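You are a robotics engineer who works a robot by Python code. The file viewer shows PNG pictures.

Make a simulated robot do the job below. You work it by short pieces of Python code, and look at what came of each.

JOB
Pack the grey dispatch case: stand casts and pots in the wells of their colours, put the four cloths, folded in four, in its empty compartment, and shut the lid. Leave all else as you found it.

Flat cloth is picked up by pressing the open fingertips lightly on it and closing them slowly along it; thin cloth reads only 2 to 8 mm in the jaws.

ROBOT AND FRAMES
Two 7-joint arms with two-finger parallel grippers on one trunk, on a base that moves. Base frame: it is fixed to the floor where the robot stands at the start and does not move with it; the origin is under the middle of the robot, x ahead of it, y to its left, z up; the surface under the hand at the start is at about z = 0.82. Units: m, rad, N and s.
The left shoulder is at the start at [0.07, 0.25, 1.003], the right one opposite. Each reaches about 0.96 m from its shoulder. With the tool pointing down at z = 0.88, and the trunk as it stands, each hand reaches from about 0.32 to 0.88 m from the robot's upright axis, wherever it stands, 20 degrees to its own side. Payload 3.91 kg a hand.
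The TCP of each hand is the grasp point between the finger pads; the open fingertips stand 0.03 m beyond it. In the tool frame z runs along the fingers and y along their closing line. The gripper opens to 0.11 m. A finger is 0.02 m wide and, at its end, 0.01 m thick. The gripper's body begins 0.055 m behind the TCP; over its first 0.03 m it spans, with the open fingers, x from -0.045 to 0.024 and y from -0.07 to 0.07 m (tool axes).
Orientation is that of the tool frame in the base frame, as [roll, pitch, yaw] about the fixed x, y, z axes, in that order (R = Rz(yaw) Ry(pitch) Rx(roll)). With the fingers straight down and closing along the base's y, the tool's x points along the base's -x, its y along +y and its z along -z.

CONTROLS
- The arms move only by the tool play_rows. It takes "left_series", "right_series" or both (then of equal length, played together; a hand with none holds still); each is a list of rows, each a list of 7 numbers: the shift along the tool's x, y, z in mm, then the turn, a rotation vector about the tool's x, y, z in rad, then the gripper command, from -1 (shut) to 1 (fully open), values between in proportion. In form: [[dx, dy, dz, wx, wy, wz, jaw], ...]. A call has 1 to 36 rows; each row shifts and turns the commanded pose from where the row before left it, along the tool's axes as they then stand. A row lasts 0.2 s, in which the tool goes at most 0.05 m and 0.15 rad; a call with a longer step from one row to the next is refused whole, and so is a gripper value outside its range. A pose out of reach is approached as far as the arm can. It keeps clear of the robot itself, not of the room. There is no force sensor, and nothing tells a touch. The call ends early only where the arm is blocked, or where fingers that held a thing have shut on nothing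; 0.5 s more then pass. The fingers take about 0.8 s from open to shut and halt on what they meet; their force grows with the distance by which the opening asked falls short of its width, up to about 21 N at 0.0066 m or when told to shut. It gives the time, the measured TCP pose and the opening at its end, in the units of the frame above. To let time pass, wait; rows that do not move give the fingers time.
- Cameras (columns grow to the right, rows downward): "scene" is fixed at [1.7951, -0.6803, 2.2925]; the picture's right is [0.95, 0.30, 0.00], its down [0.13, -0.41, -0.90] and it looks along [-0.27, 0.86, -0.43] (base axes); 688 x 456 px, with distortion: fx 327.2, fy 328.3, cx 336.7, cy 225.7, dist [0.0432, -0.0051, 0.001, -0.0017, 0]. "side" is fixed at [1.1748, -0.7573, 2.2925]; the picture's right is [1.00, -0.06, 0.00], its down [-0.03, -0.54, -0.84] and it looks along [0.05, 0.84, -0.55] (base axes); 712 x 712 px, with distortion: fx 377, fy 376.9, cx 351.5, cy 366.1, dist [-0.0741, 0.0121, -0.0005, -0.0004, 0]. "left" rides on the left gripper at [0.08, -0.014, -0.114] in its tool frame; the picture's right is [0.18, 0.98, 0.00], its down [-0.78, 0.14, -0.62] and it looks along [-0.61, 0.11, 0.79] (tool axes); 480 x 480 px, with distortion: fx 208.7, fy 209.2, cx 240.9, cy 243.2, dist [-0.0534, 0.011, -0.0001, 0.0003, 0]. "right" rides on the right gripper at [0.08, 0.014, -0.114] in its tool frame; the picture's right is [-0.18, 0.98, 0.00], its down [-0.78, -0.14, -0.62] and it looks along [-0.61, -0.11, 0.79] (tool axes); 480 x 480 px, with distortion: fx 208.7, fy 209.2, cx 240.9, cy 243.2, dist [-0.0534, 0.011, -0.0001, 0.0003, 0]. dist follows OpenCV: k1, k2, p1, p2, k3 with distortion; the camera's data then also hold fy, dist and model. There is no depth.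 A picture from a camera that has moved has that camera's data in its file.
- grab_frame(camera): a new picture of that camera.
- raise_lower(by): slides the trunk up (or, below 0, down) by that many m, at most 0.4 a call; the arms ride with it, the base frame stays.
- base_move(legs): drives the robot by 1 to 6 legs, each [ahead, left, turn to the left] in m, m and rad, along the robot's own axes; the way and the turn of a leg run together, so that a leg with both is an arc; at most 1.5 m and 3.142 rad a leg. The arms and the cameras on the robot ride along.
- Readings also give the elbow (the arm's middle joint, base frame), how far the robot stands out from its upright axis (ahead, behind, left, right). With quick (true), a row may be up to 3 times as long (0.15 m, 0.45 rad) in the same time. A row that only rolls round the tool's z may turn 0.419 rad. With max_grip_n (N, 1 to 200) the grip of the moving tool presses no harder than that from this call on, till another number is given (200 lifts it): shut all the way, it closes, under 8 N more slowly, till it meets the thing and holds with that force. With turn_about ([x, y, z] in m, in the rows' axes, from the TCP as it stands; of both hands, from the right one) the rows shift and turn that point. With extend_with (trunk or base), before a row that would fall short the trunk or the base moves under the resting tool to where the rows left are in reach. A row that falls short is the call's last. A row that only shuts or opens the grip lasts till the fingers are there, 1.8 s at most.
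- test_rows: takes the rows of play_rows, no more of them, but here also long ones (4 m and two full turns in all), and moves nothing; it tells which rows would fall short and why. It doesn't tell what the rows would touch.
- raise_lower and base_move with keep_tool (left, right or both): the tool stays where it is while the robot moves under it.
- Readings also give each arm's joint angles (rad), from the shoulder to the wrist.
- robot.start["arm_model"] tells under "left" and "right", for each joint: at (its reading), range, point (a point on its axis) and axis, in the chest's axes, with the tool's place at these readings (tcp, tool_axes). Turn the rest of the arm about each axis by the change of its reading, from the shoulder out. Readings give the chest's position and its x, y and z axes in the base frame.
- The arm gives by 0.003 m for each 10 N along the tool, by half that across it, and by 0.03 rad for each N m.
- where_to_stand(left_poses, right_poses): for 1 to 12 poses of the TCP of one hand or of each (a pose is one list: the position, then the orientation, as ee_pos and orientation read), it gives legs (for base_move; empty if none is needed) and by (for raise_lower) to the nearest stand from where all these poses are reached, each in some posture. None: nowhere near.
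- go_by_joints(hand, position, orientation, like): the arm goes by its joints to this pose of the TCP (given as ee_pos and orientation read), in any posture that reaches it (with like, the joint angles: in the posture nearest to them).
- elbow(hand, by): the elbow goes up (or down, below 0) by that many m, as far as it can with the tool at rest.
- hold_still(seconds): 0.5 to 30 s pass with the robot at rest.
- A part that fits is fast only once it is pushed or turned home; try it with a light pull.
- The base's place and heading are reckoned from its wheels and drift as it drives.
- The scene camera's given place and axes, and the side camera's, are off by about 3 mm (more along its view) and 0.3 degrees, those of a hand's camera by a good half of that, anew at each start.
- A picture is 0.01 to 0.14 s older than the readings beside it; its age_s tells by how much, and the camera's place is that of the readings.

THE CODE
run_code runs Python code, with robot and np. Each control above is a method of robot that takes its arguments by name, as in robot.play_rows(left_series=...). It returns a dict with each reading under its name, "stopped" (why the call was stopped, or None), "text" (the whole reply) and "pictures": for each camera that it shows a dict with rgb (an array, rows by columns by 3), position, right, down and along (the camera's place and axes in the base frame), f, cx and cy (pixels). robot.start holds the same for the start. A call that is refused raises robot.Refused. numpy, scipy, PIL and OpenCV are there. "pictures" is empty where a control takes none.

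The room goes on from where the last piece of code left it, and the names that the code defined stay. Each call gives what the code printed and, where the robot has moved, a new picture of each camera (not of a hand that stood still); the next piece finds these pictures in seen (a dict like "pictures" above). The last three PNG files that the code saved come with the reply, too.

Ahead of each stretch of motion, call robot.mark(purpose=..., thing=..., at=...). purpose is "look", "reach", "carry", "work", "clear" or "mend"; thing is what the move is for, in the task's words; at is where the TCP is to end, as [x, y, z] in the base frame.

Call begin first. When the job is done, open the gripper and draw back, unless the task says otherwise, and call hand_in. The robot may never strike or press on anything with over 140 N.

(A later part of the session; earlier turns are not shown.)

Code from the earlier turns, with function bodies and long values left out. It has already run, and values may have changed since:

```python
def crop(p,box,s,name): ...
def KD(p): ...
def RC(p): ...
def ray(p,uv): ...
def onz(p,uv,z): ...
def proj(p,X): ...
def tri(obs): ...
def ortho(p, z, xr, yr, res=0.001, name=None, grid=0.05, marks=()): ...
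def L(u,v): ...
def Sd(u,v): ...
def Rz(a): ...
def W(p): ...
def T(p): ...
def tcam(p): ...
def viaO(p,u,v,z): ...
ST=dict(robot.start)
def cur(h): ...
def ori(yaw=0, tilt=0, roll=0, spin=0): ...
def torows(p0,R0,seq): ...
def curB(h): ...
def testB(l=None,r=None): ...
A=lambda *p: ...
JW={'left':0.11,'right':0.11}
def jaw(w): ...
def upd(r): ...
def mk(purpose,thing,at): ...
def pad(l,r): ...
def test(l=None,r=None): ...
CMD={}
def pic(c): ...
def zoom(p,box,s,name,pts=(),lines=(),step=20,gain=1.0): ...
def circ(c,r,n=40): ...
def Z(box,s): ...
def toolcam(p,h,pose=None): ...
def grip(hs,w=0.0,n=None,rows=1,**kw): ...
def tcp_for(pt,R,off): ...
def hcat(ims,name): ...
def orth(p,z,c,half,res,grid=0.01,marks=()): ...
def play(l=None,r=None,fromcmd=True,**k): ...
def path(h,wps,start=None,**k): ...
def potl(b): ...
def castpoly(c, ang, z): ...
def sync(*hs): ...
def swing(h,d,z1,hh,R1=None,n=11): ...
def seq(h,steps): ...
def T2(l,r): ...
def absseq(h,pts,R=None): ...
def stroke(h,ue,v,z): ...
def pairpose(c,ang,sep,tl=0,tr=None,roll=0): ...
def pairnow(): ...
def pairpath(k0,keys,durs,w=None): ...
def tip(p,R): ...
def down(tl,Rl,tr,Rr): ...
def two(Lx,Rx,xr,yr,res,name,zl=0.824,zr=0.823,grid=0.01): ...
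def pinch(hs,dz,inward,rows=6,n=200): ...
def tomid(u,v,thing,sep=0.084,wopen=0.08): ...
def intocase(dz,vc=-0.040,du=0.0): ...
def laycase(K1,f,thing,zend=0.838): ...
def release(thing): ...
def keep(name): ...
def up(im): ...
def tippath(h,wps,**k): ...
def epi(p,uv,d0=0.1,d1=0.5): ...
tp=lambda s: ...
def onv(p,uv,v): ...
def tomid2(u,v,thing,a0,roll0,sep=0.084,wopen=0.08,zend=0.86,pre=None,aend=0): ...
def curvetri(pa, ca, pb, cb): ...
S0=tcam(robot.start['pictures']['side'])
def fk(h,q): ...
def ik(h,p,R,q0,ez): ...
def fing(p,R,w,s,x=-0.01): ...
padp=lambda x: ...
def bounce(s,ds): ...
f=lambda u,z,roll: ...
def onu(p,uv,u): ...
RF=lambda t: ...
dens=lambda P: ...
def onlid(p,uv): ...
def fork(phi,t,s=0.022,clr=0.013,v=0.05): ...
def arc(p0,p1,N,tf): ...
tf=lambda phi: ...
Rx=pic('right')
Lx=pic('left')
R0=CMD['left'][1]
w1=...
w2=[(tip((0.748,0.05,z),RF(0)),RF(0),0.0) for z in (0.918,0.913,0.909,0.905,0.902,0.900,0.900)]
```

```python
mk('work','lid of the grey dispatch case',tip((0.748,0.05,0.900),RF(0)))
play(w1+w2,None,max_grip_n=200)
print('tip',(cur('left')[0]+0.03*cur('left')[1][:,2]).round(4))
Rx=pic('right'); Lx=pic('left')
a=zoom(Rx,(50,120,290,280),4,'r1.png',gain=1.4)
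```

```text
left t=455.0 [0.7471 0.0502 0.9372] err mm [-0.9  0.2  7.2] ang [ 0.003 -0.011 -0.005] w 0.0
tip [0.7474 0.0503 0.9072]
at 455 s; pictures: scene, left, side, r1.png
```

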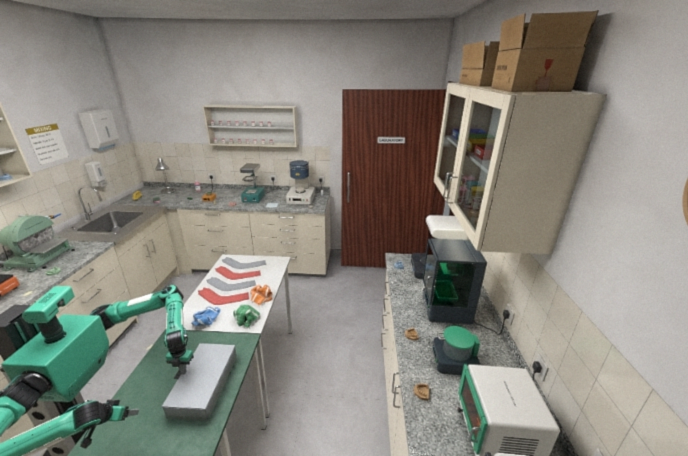

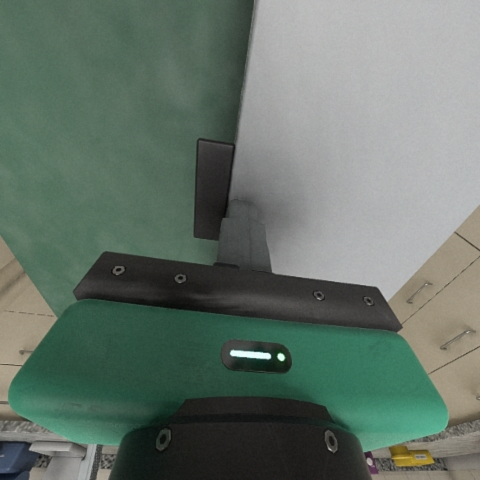

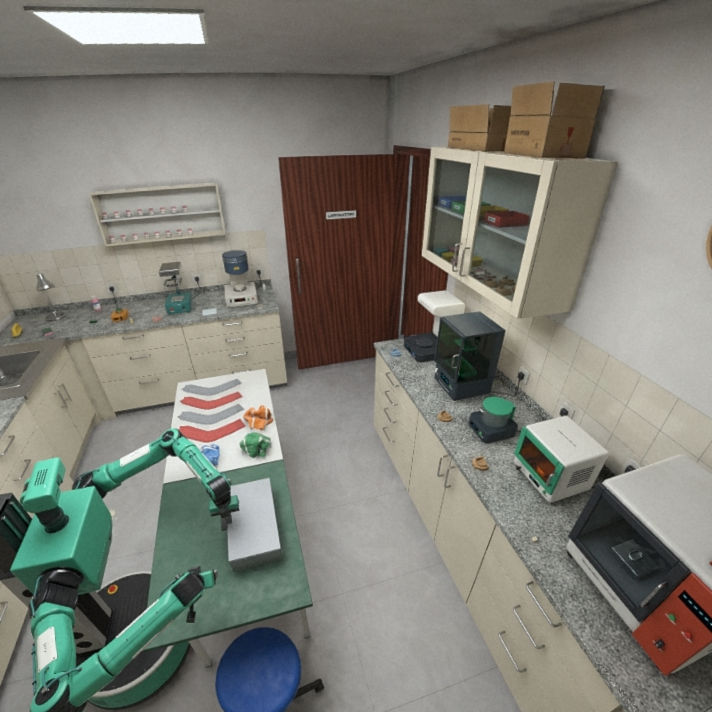

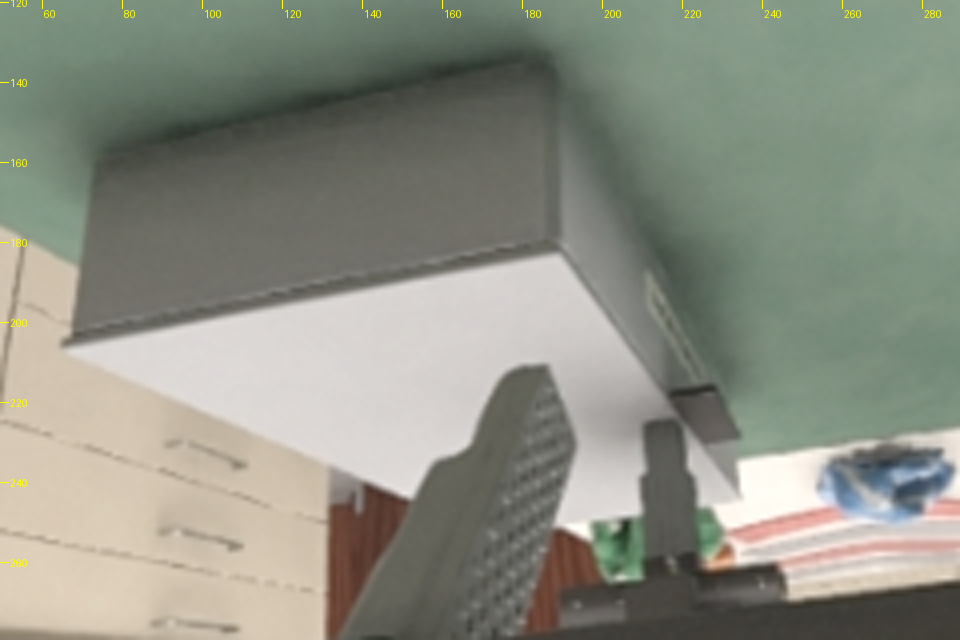

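```python
mk('clear','lid of the grey dispatch case',tip((0.735,0.05,0.935),RF(0)))
w=tippath('left',[((0.747,0.05,0.918),RF(0),0.0,0.015),((0.735,0.05,0.935),RF(8),0.0,0.02)])
play(w,None)
Rx2=pic('right'); Lx=pic('left')
a=zoom(Rx2,(50,120,290,280),4,'r1.png',gain=1.4)
```

```text
left t=456.3 [0.7304 0.05   0.9647] err mm [-0.4  0.  -0. ] ang [-0.004 -0.007 -0.005] w 0.0
at 456 s; pictures: scene, left, side, r1.png
```

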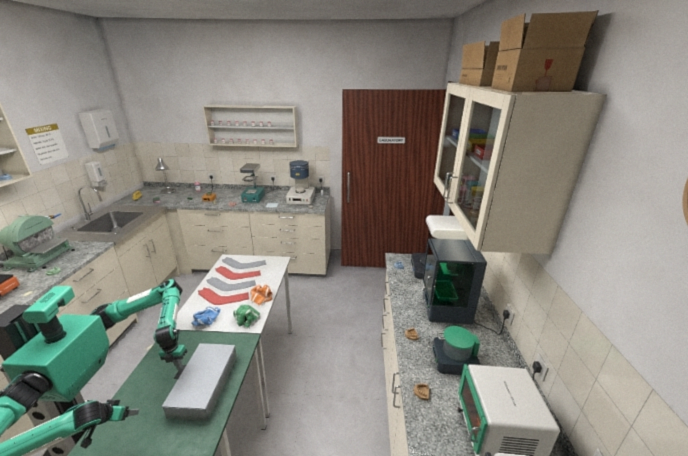

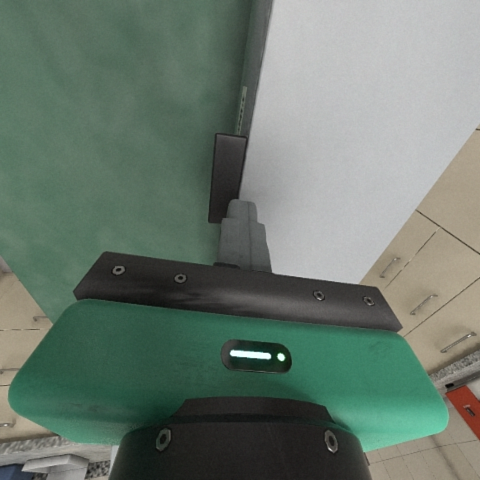

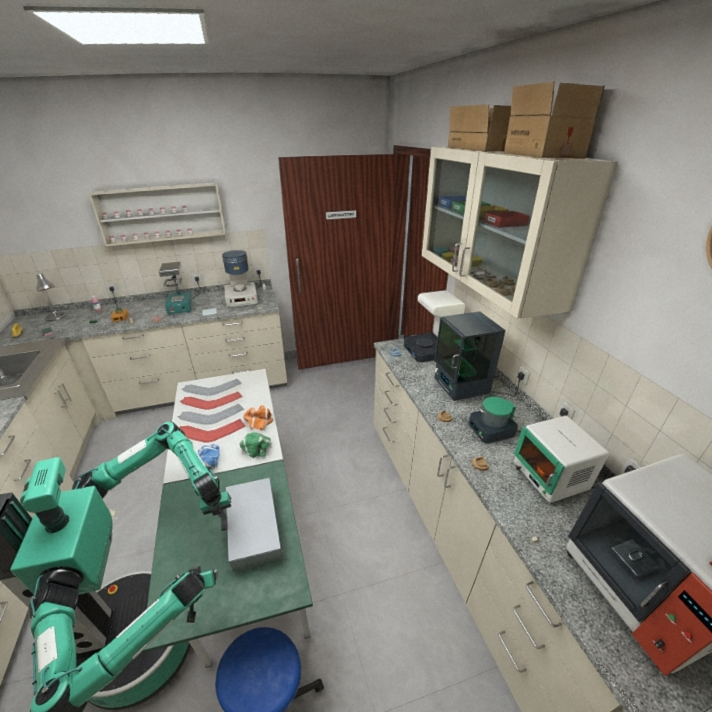

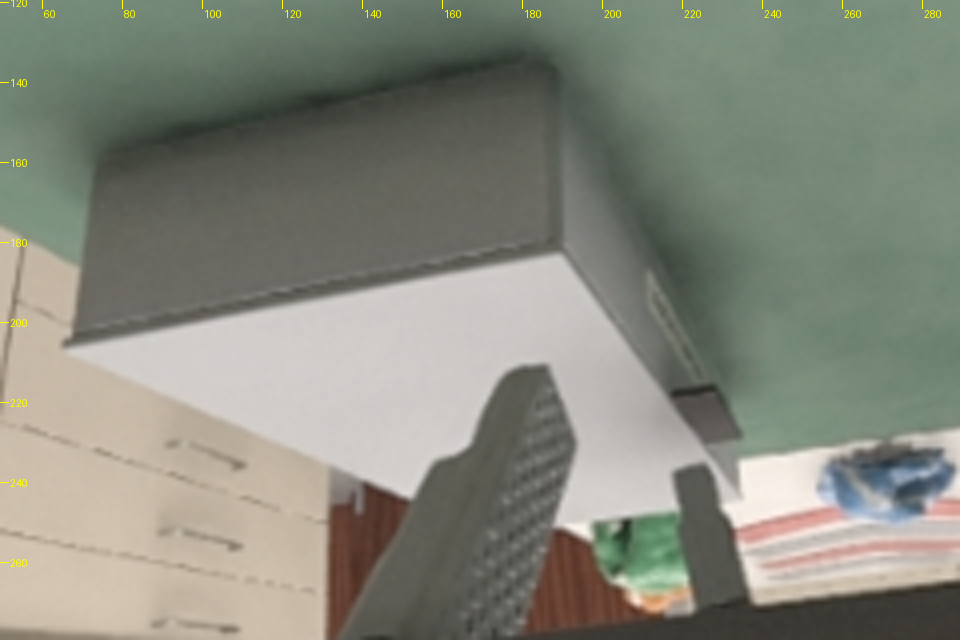

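```python
def edge(P,x):
    g=P['rgb'][:, x-2:x+3].astype(float).mean((1,2))
    y0=175;seg=g[y0:215]
    lo=np.median(seg[:3]); hi=np.median(seg[-5:]); th=(lo+hi)/2
    i=np.where(seg>th)[0][0]
    return y0+i-1+(th-seg[i-1])/(seg[i]-seg[i-1])
for x in (90,110,130,150,160):
    print(x, round(edge(Rx,x),2), round(edge(Rx2,x),2))
a=zoom(Rx,(140,165,240,235),6,None,gain=1.5); b=zoom(Rx2,(140,165,240,235),6,None,gain=1.5); hcat([a,b],'cmp.png')
c=zoom(Lx,(190,0,310,230),3,'l1.png',gain=1.6)
```

```text
90 201.8 201.91
110 197.76 197.88
130 193.98 194.13
150 190.09 190.24
160 188.15 188.23
at 456 s; pictures: cmp.png, l1.png
```

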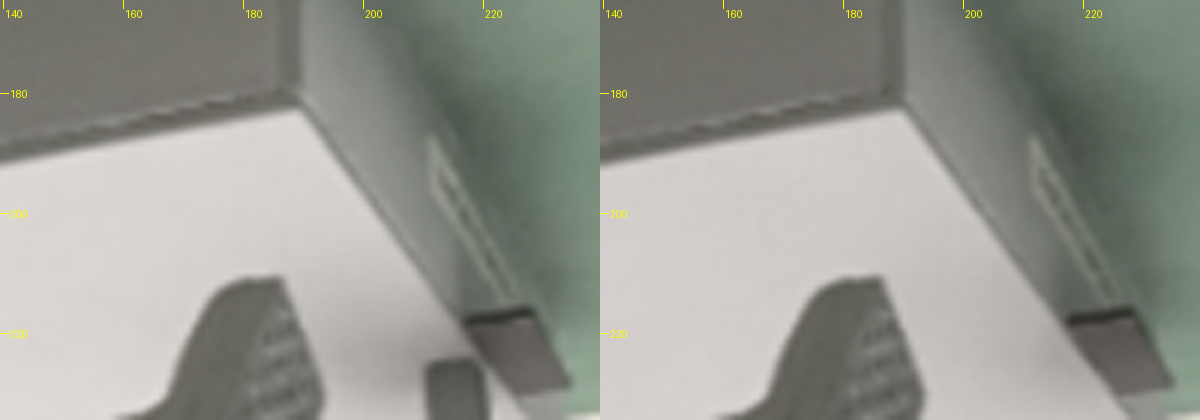

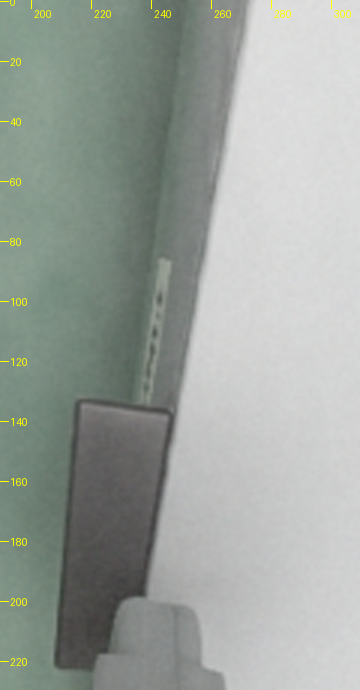

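```python
end=(0.60,0.12,1.03)
mk('clear','grey dispatch case',end)
w=path('left',[(end,RF(20),0.08,0.035)])
play(w,None)
print(ST['left_elbow'] if 'left_elbow' in ST else [k for k in ST])
Sx=pic('side'); Cx=pic('scene'); Lx=pic('left'); Rx3=pic('right')
a=zoom(S0,(130,350,340,700),2.4,None); b=zoom(Sx,(130,350,340,700),2.4,None); hcat([a,b],'cmp.png')
c=zoom(Lx,(190,0,480,260),2.5,'l1.png',gain=1.3)
```

```text
left t=458.1 [0.6001 0.1205 1.029 ] err mm [ 0.1  0.5 -1. ] ang [ 0.003 -0.004 -0.006] w 0.0801
[0.3399, 0.5771, 1.2049]
at 458 s; pictures: scene, left, side, cmp.png, l1.png
```

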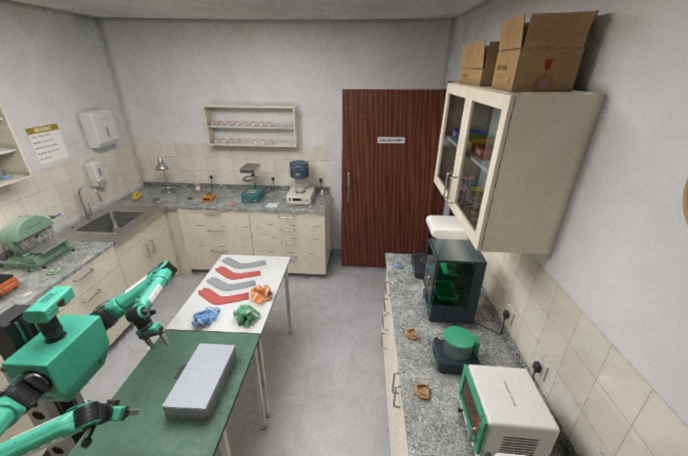

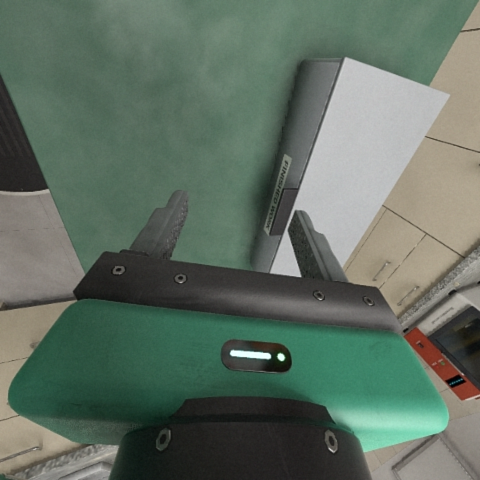

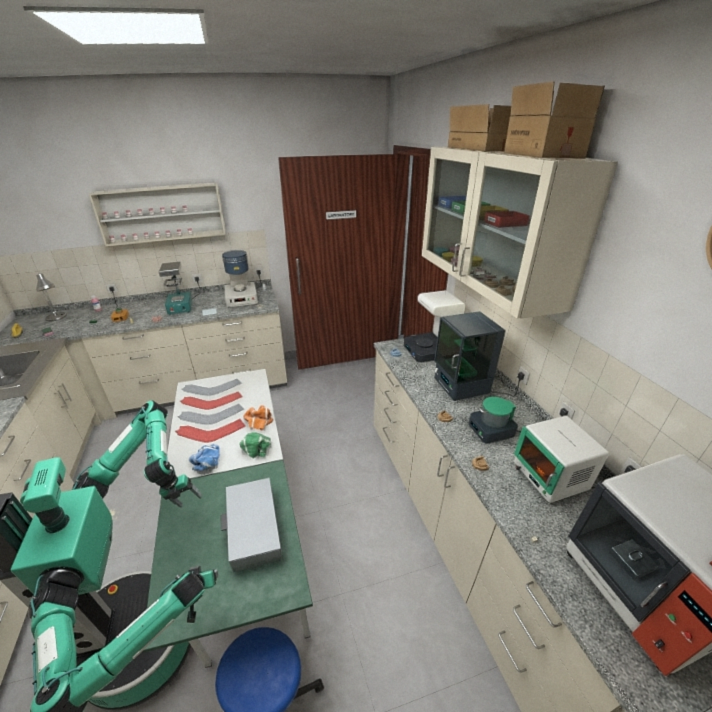

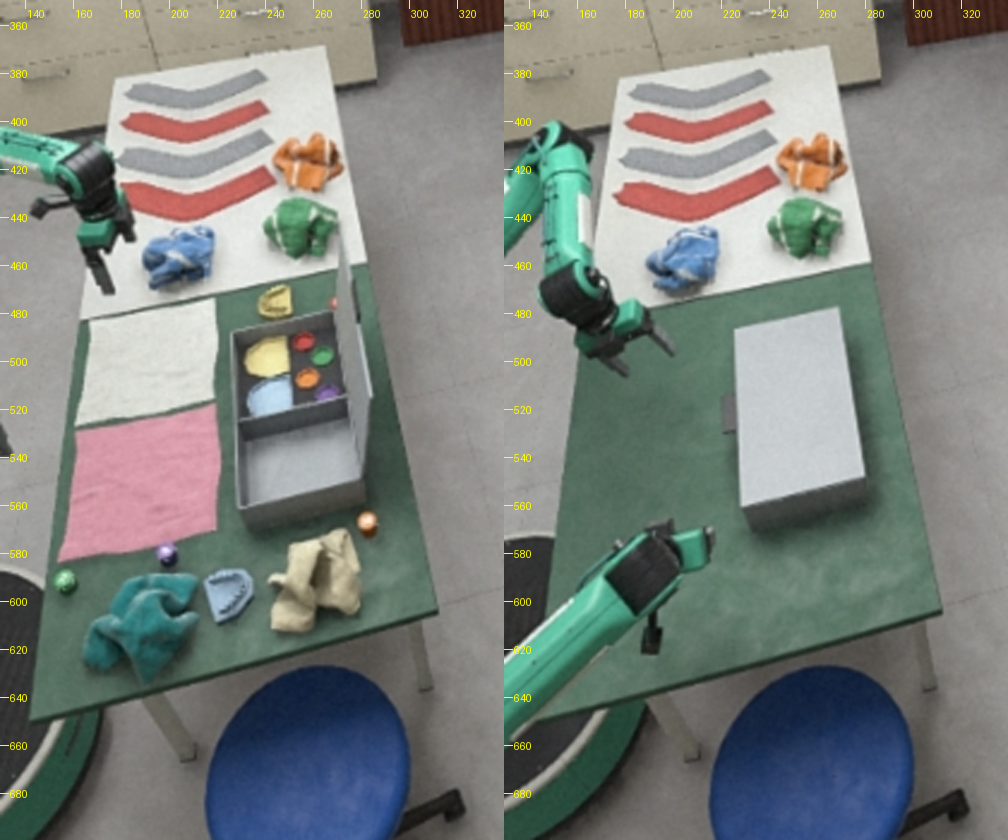

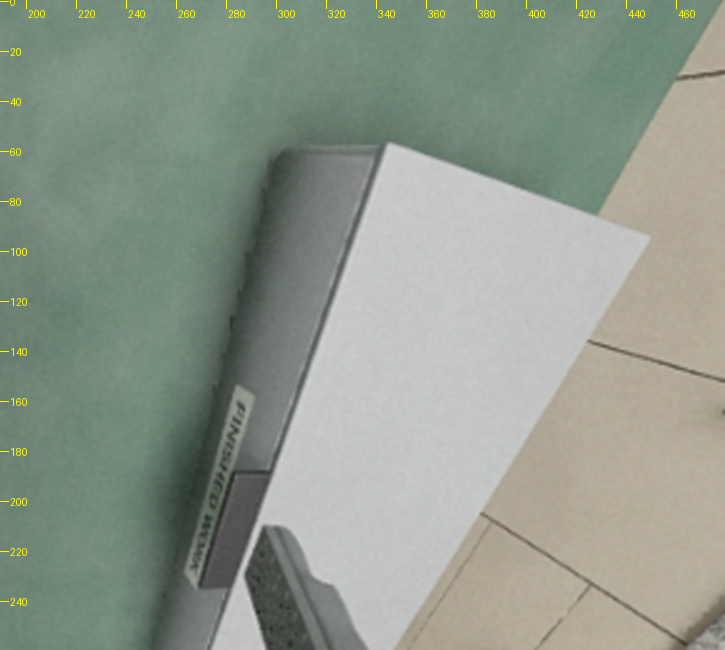

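Request:
hand_in()

```text
Handed in.
```

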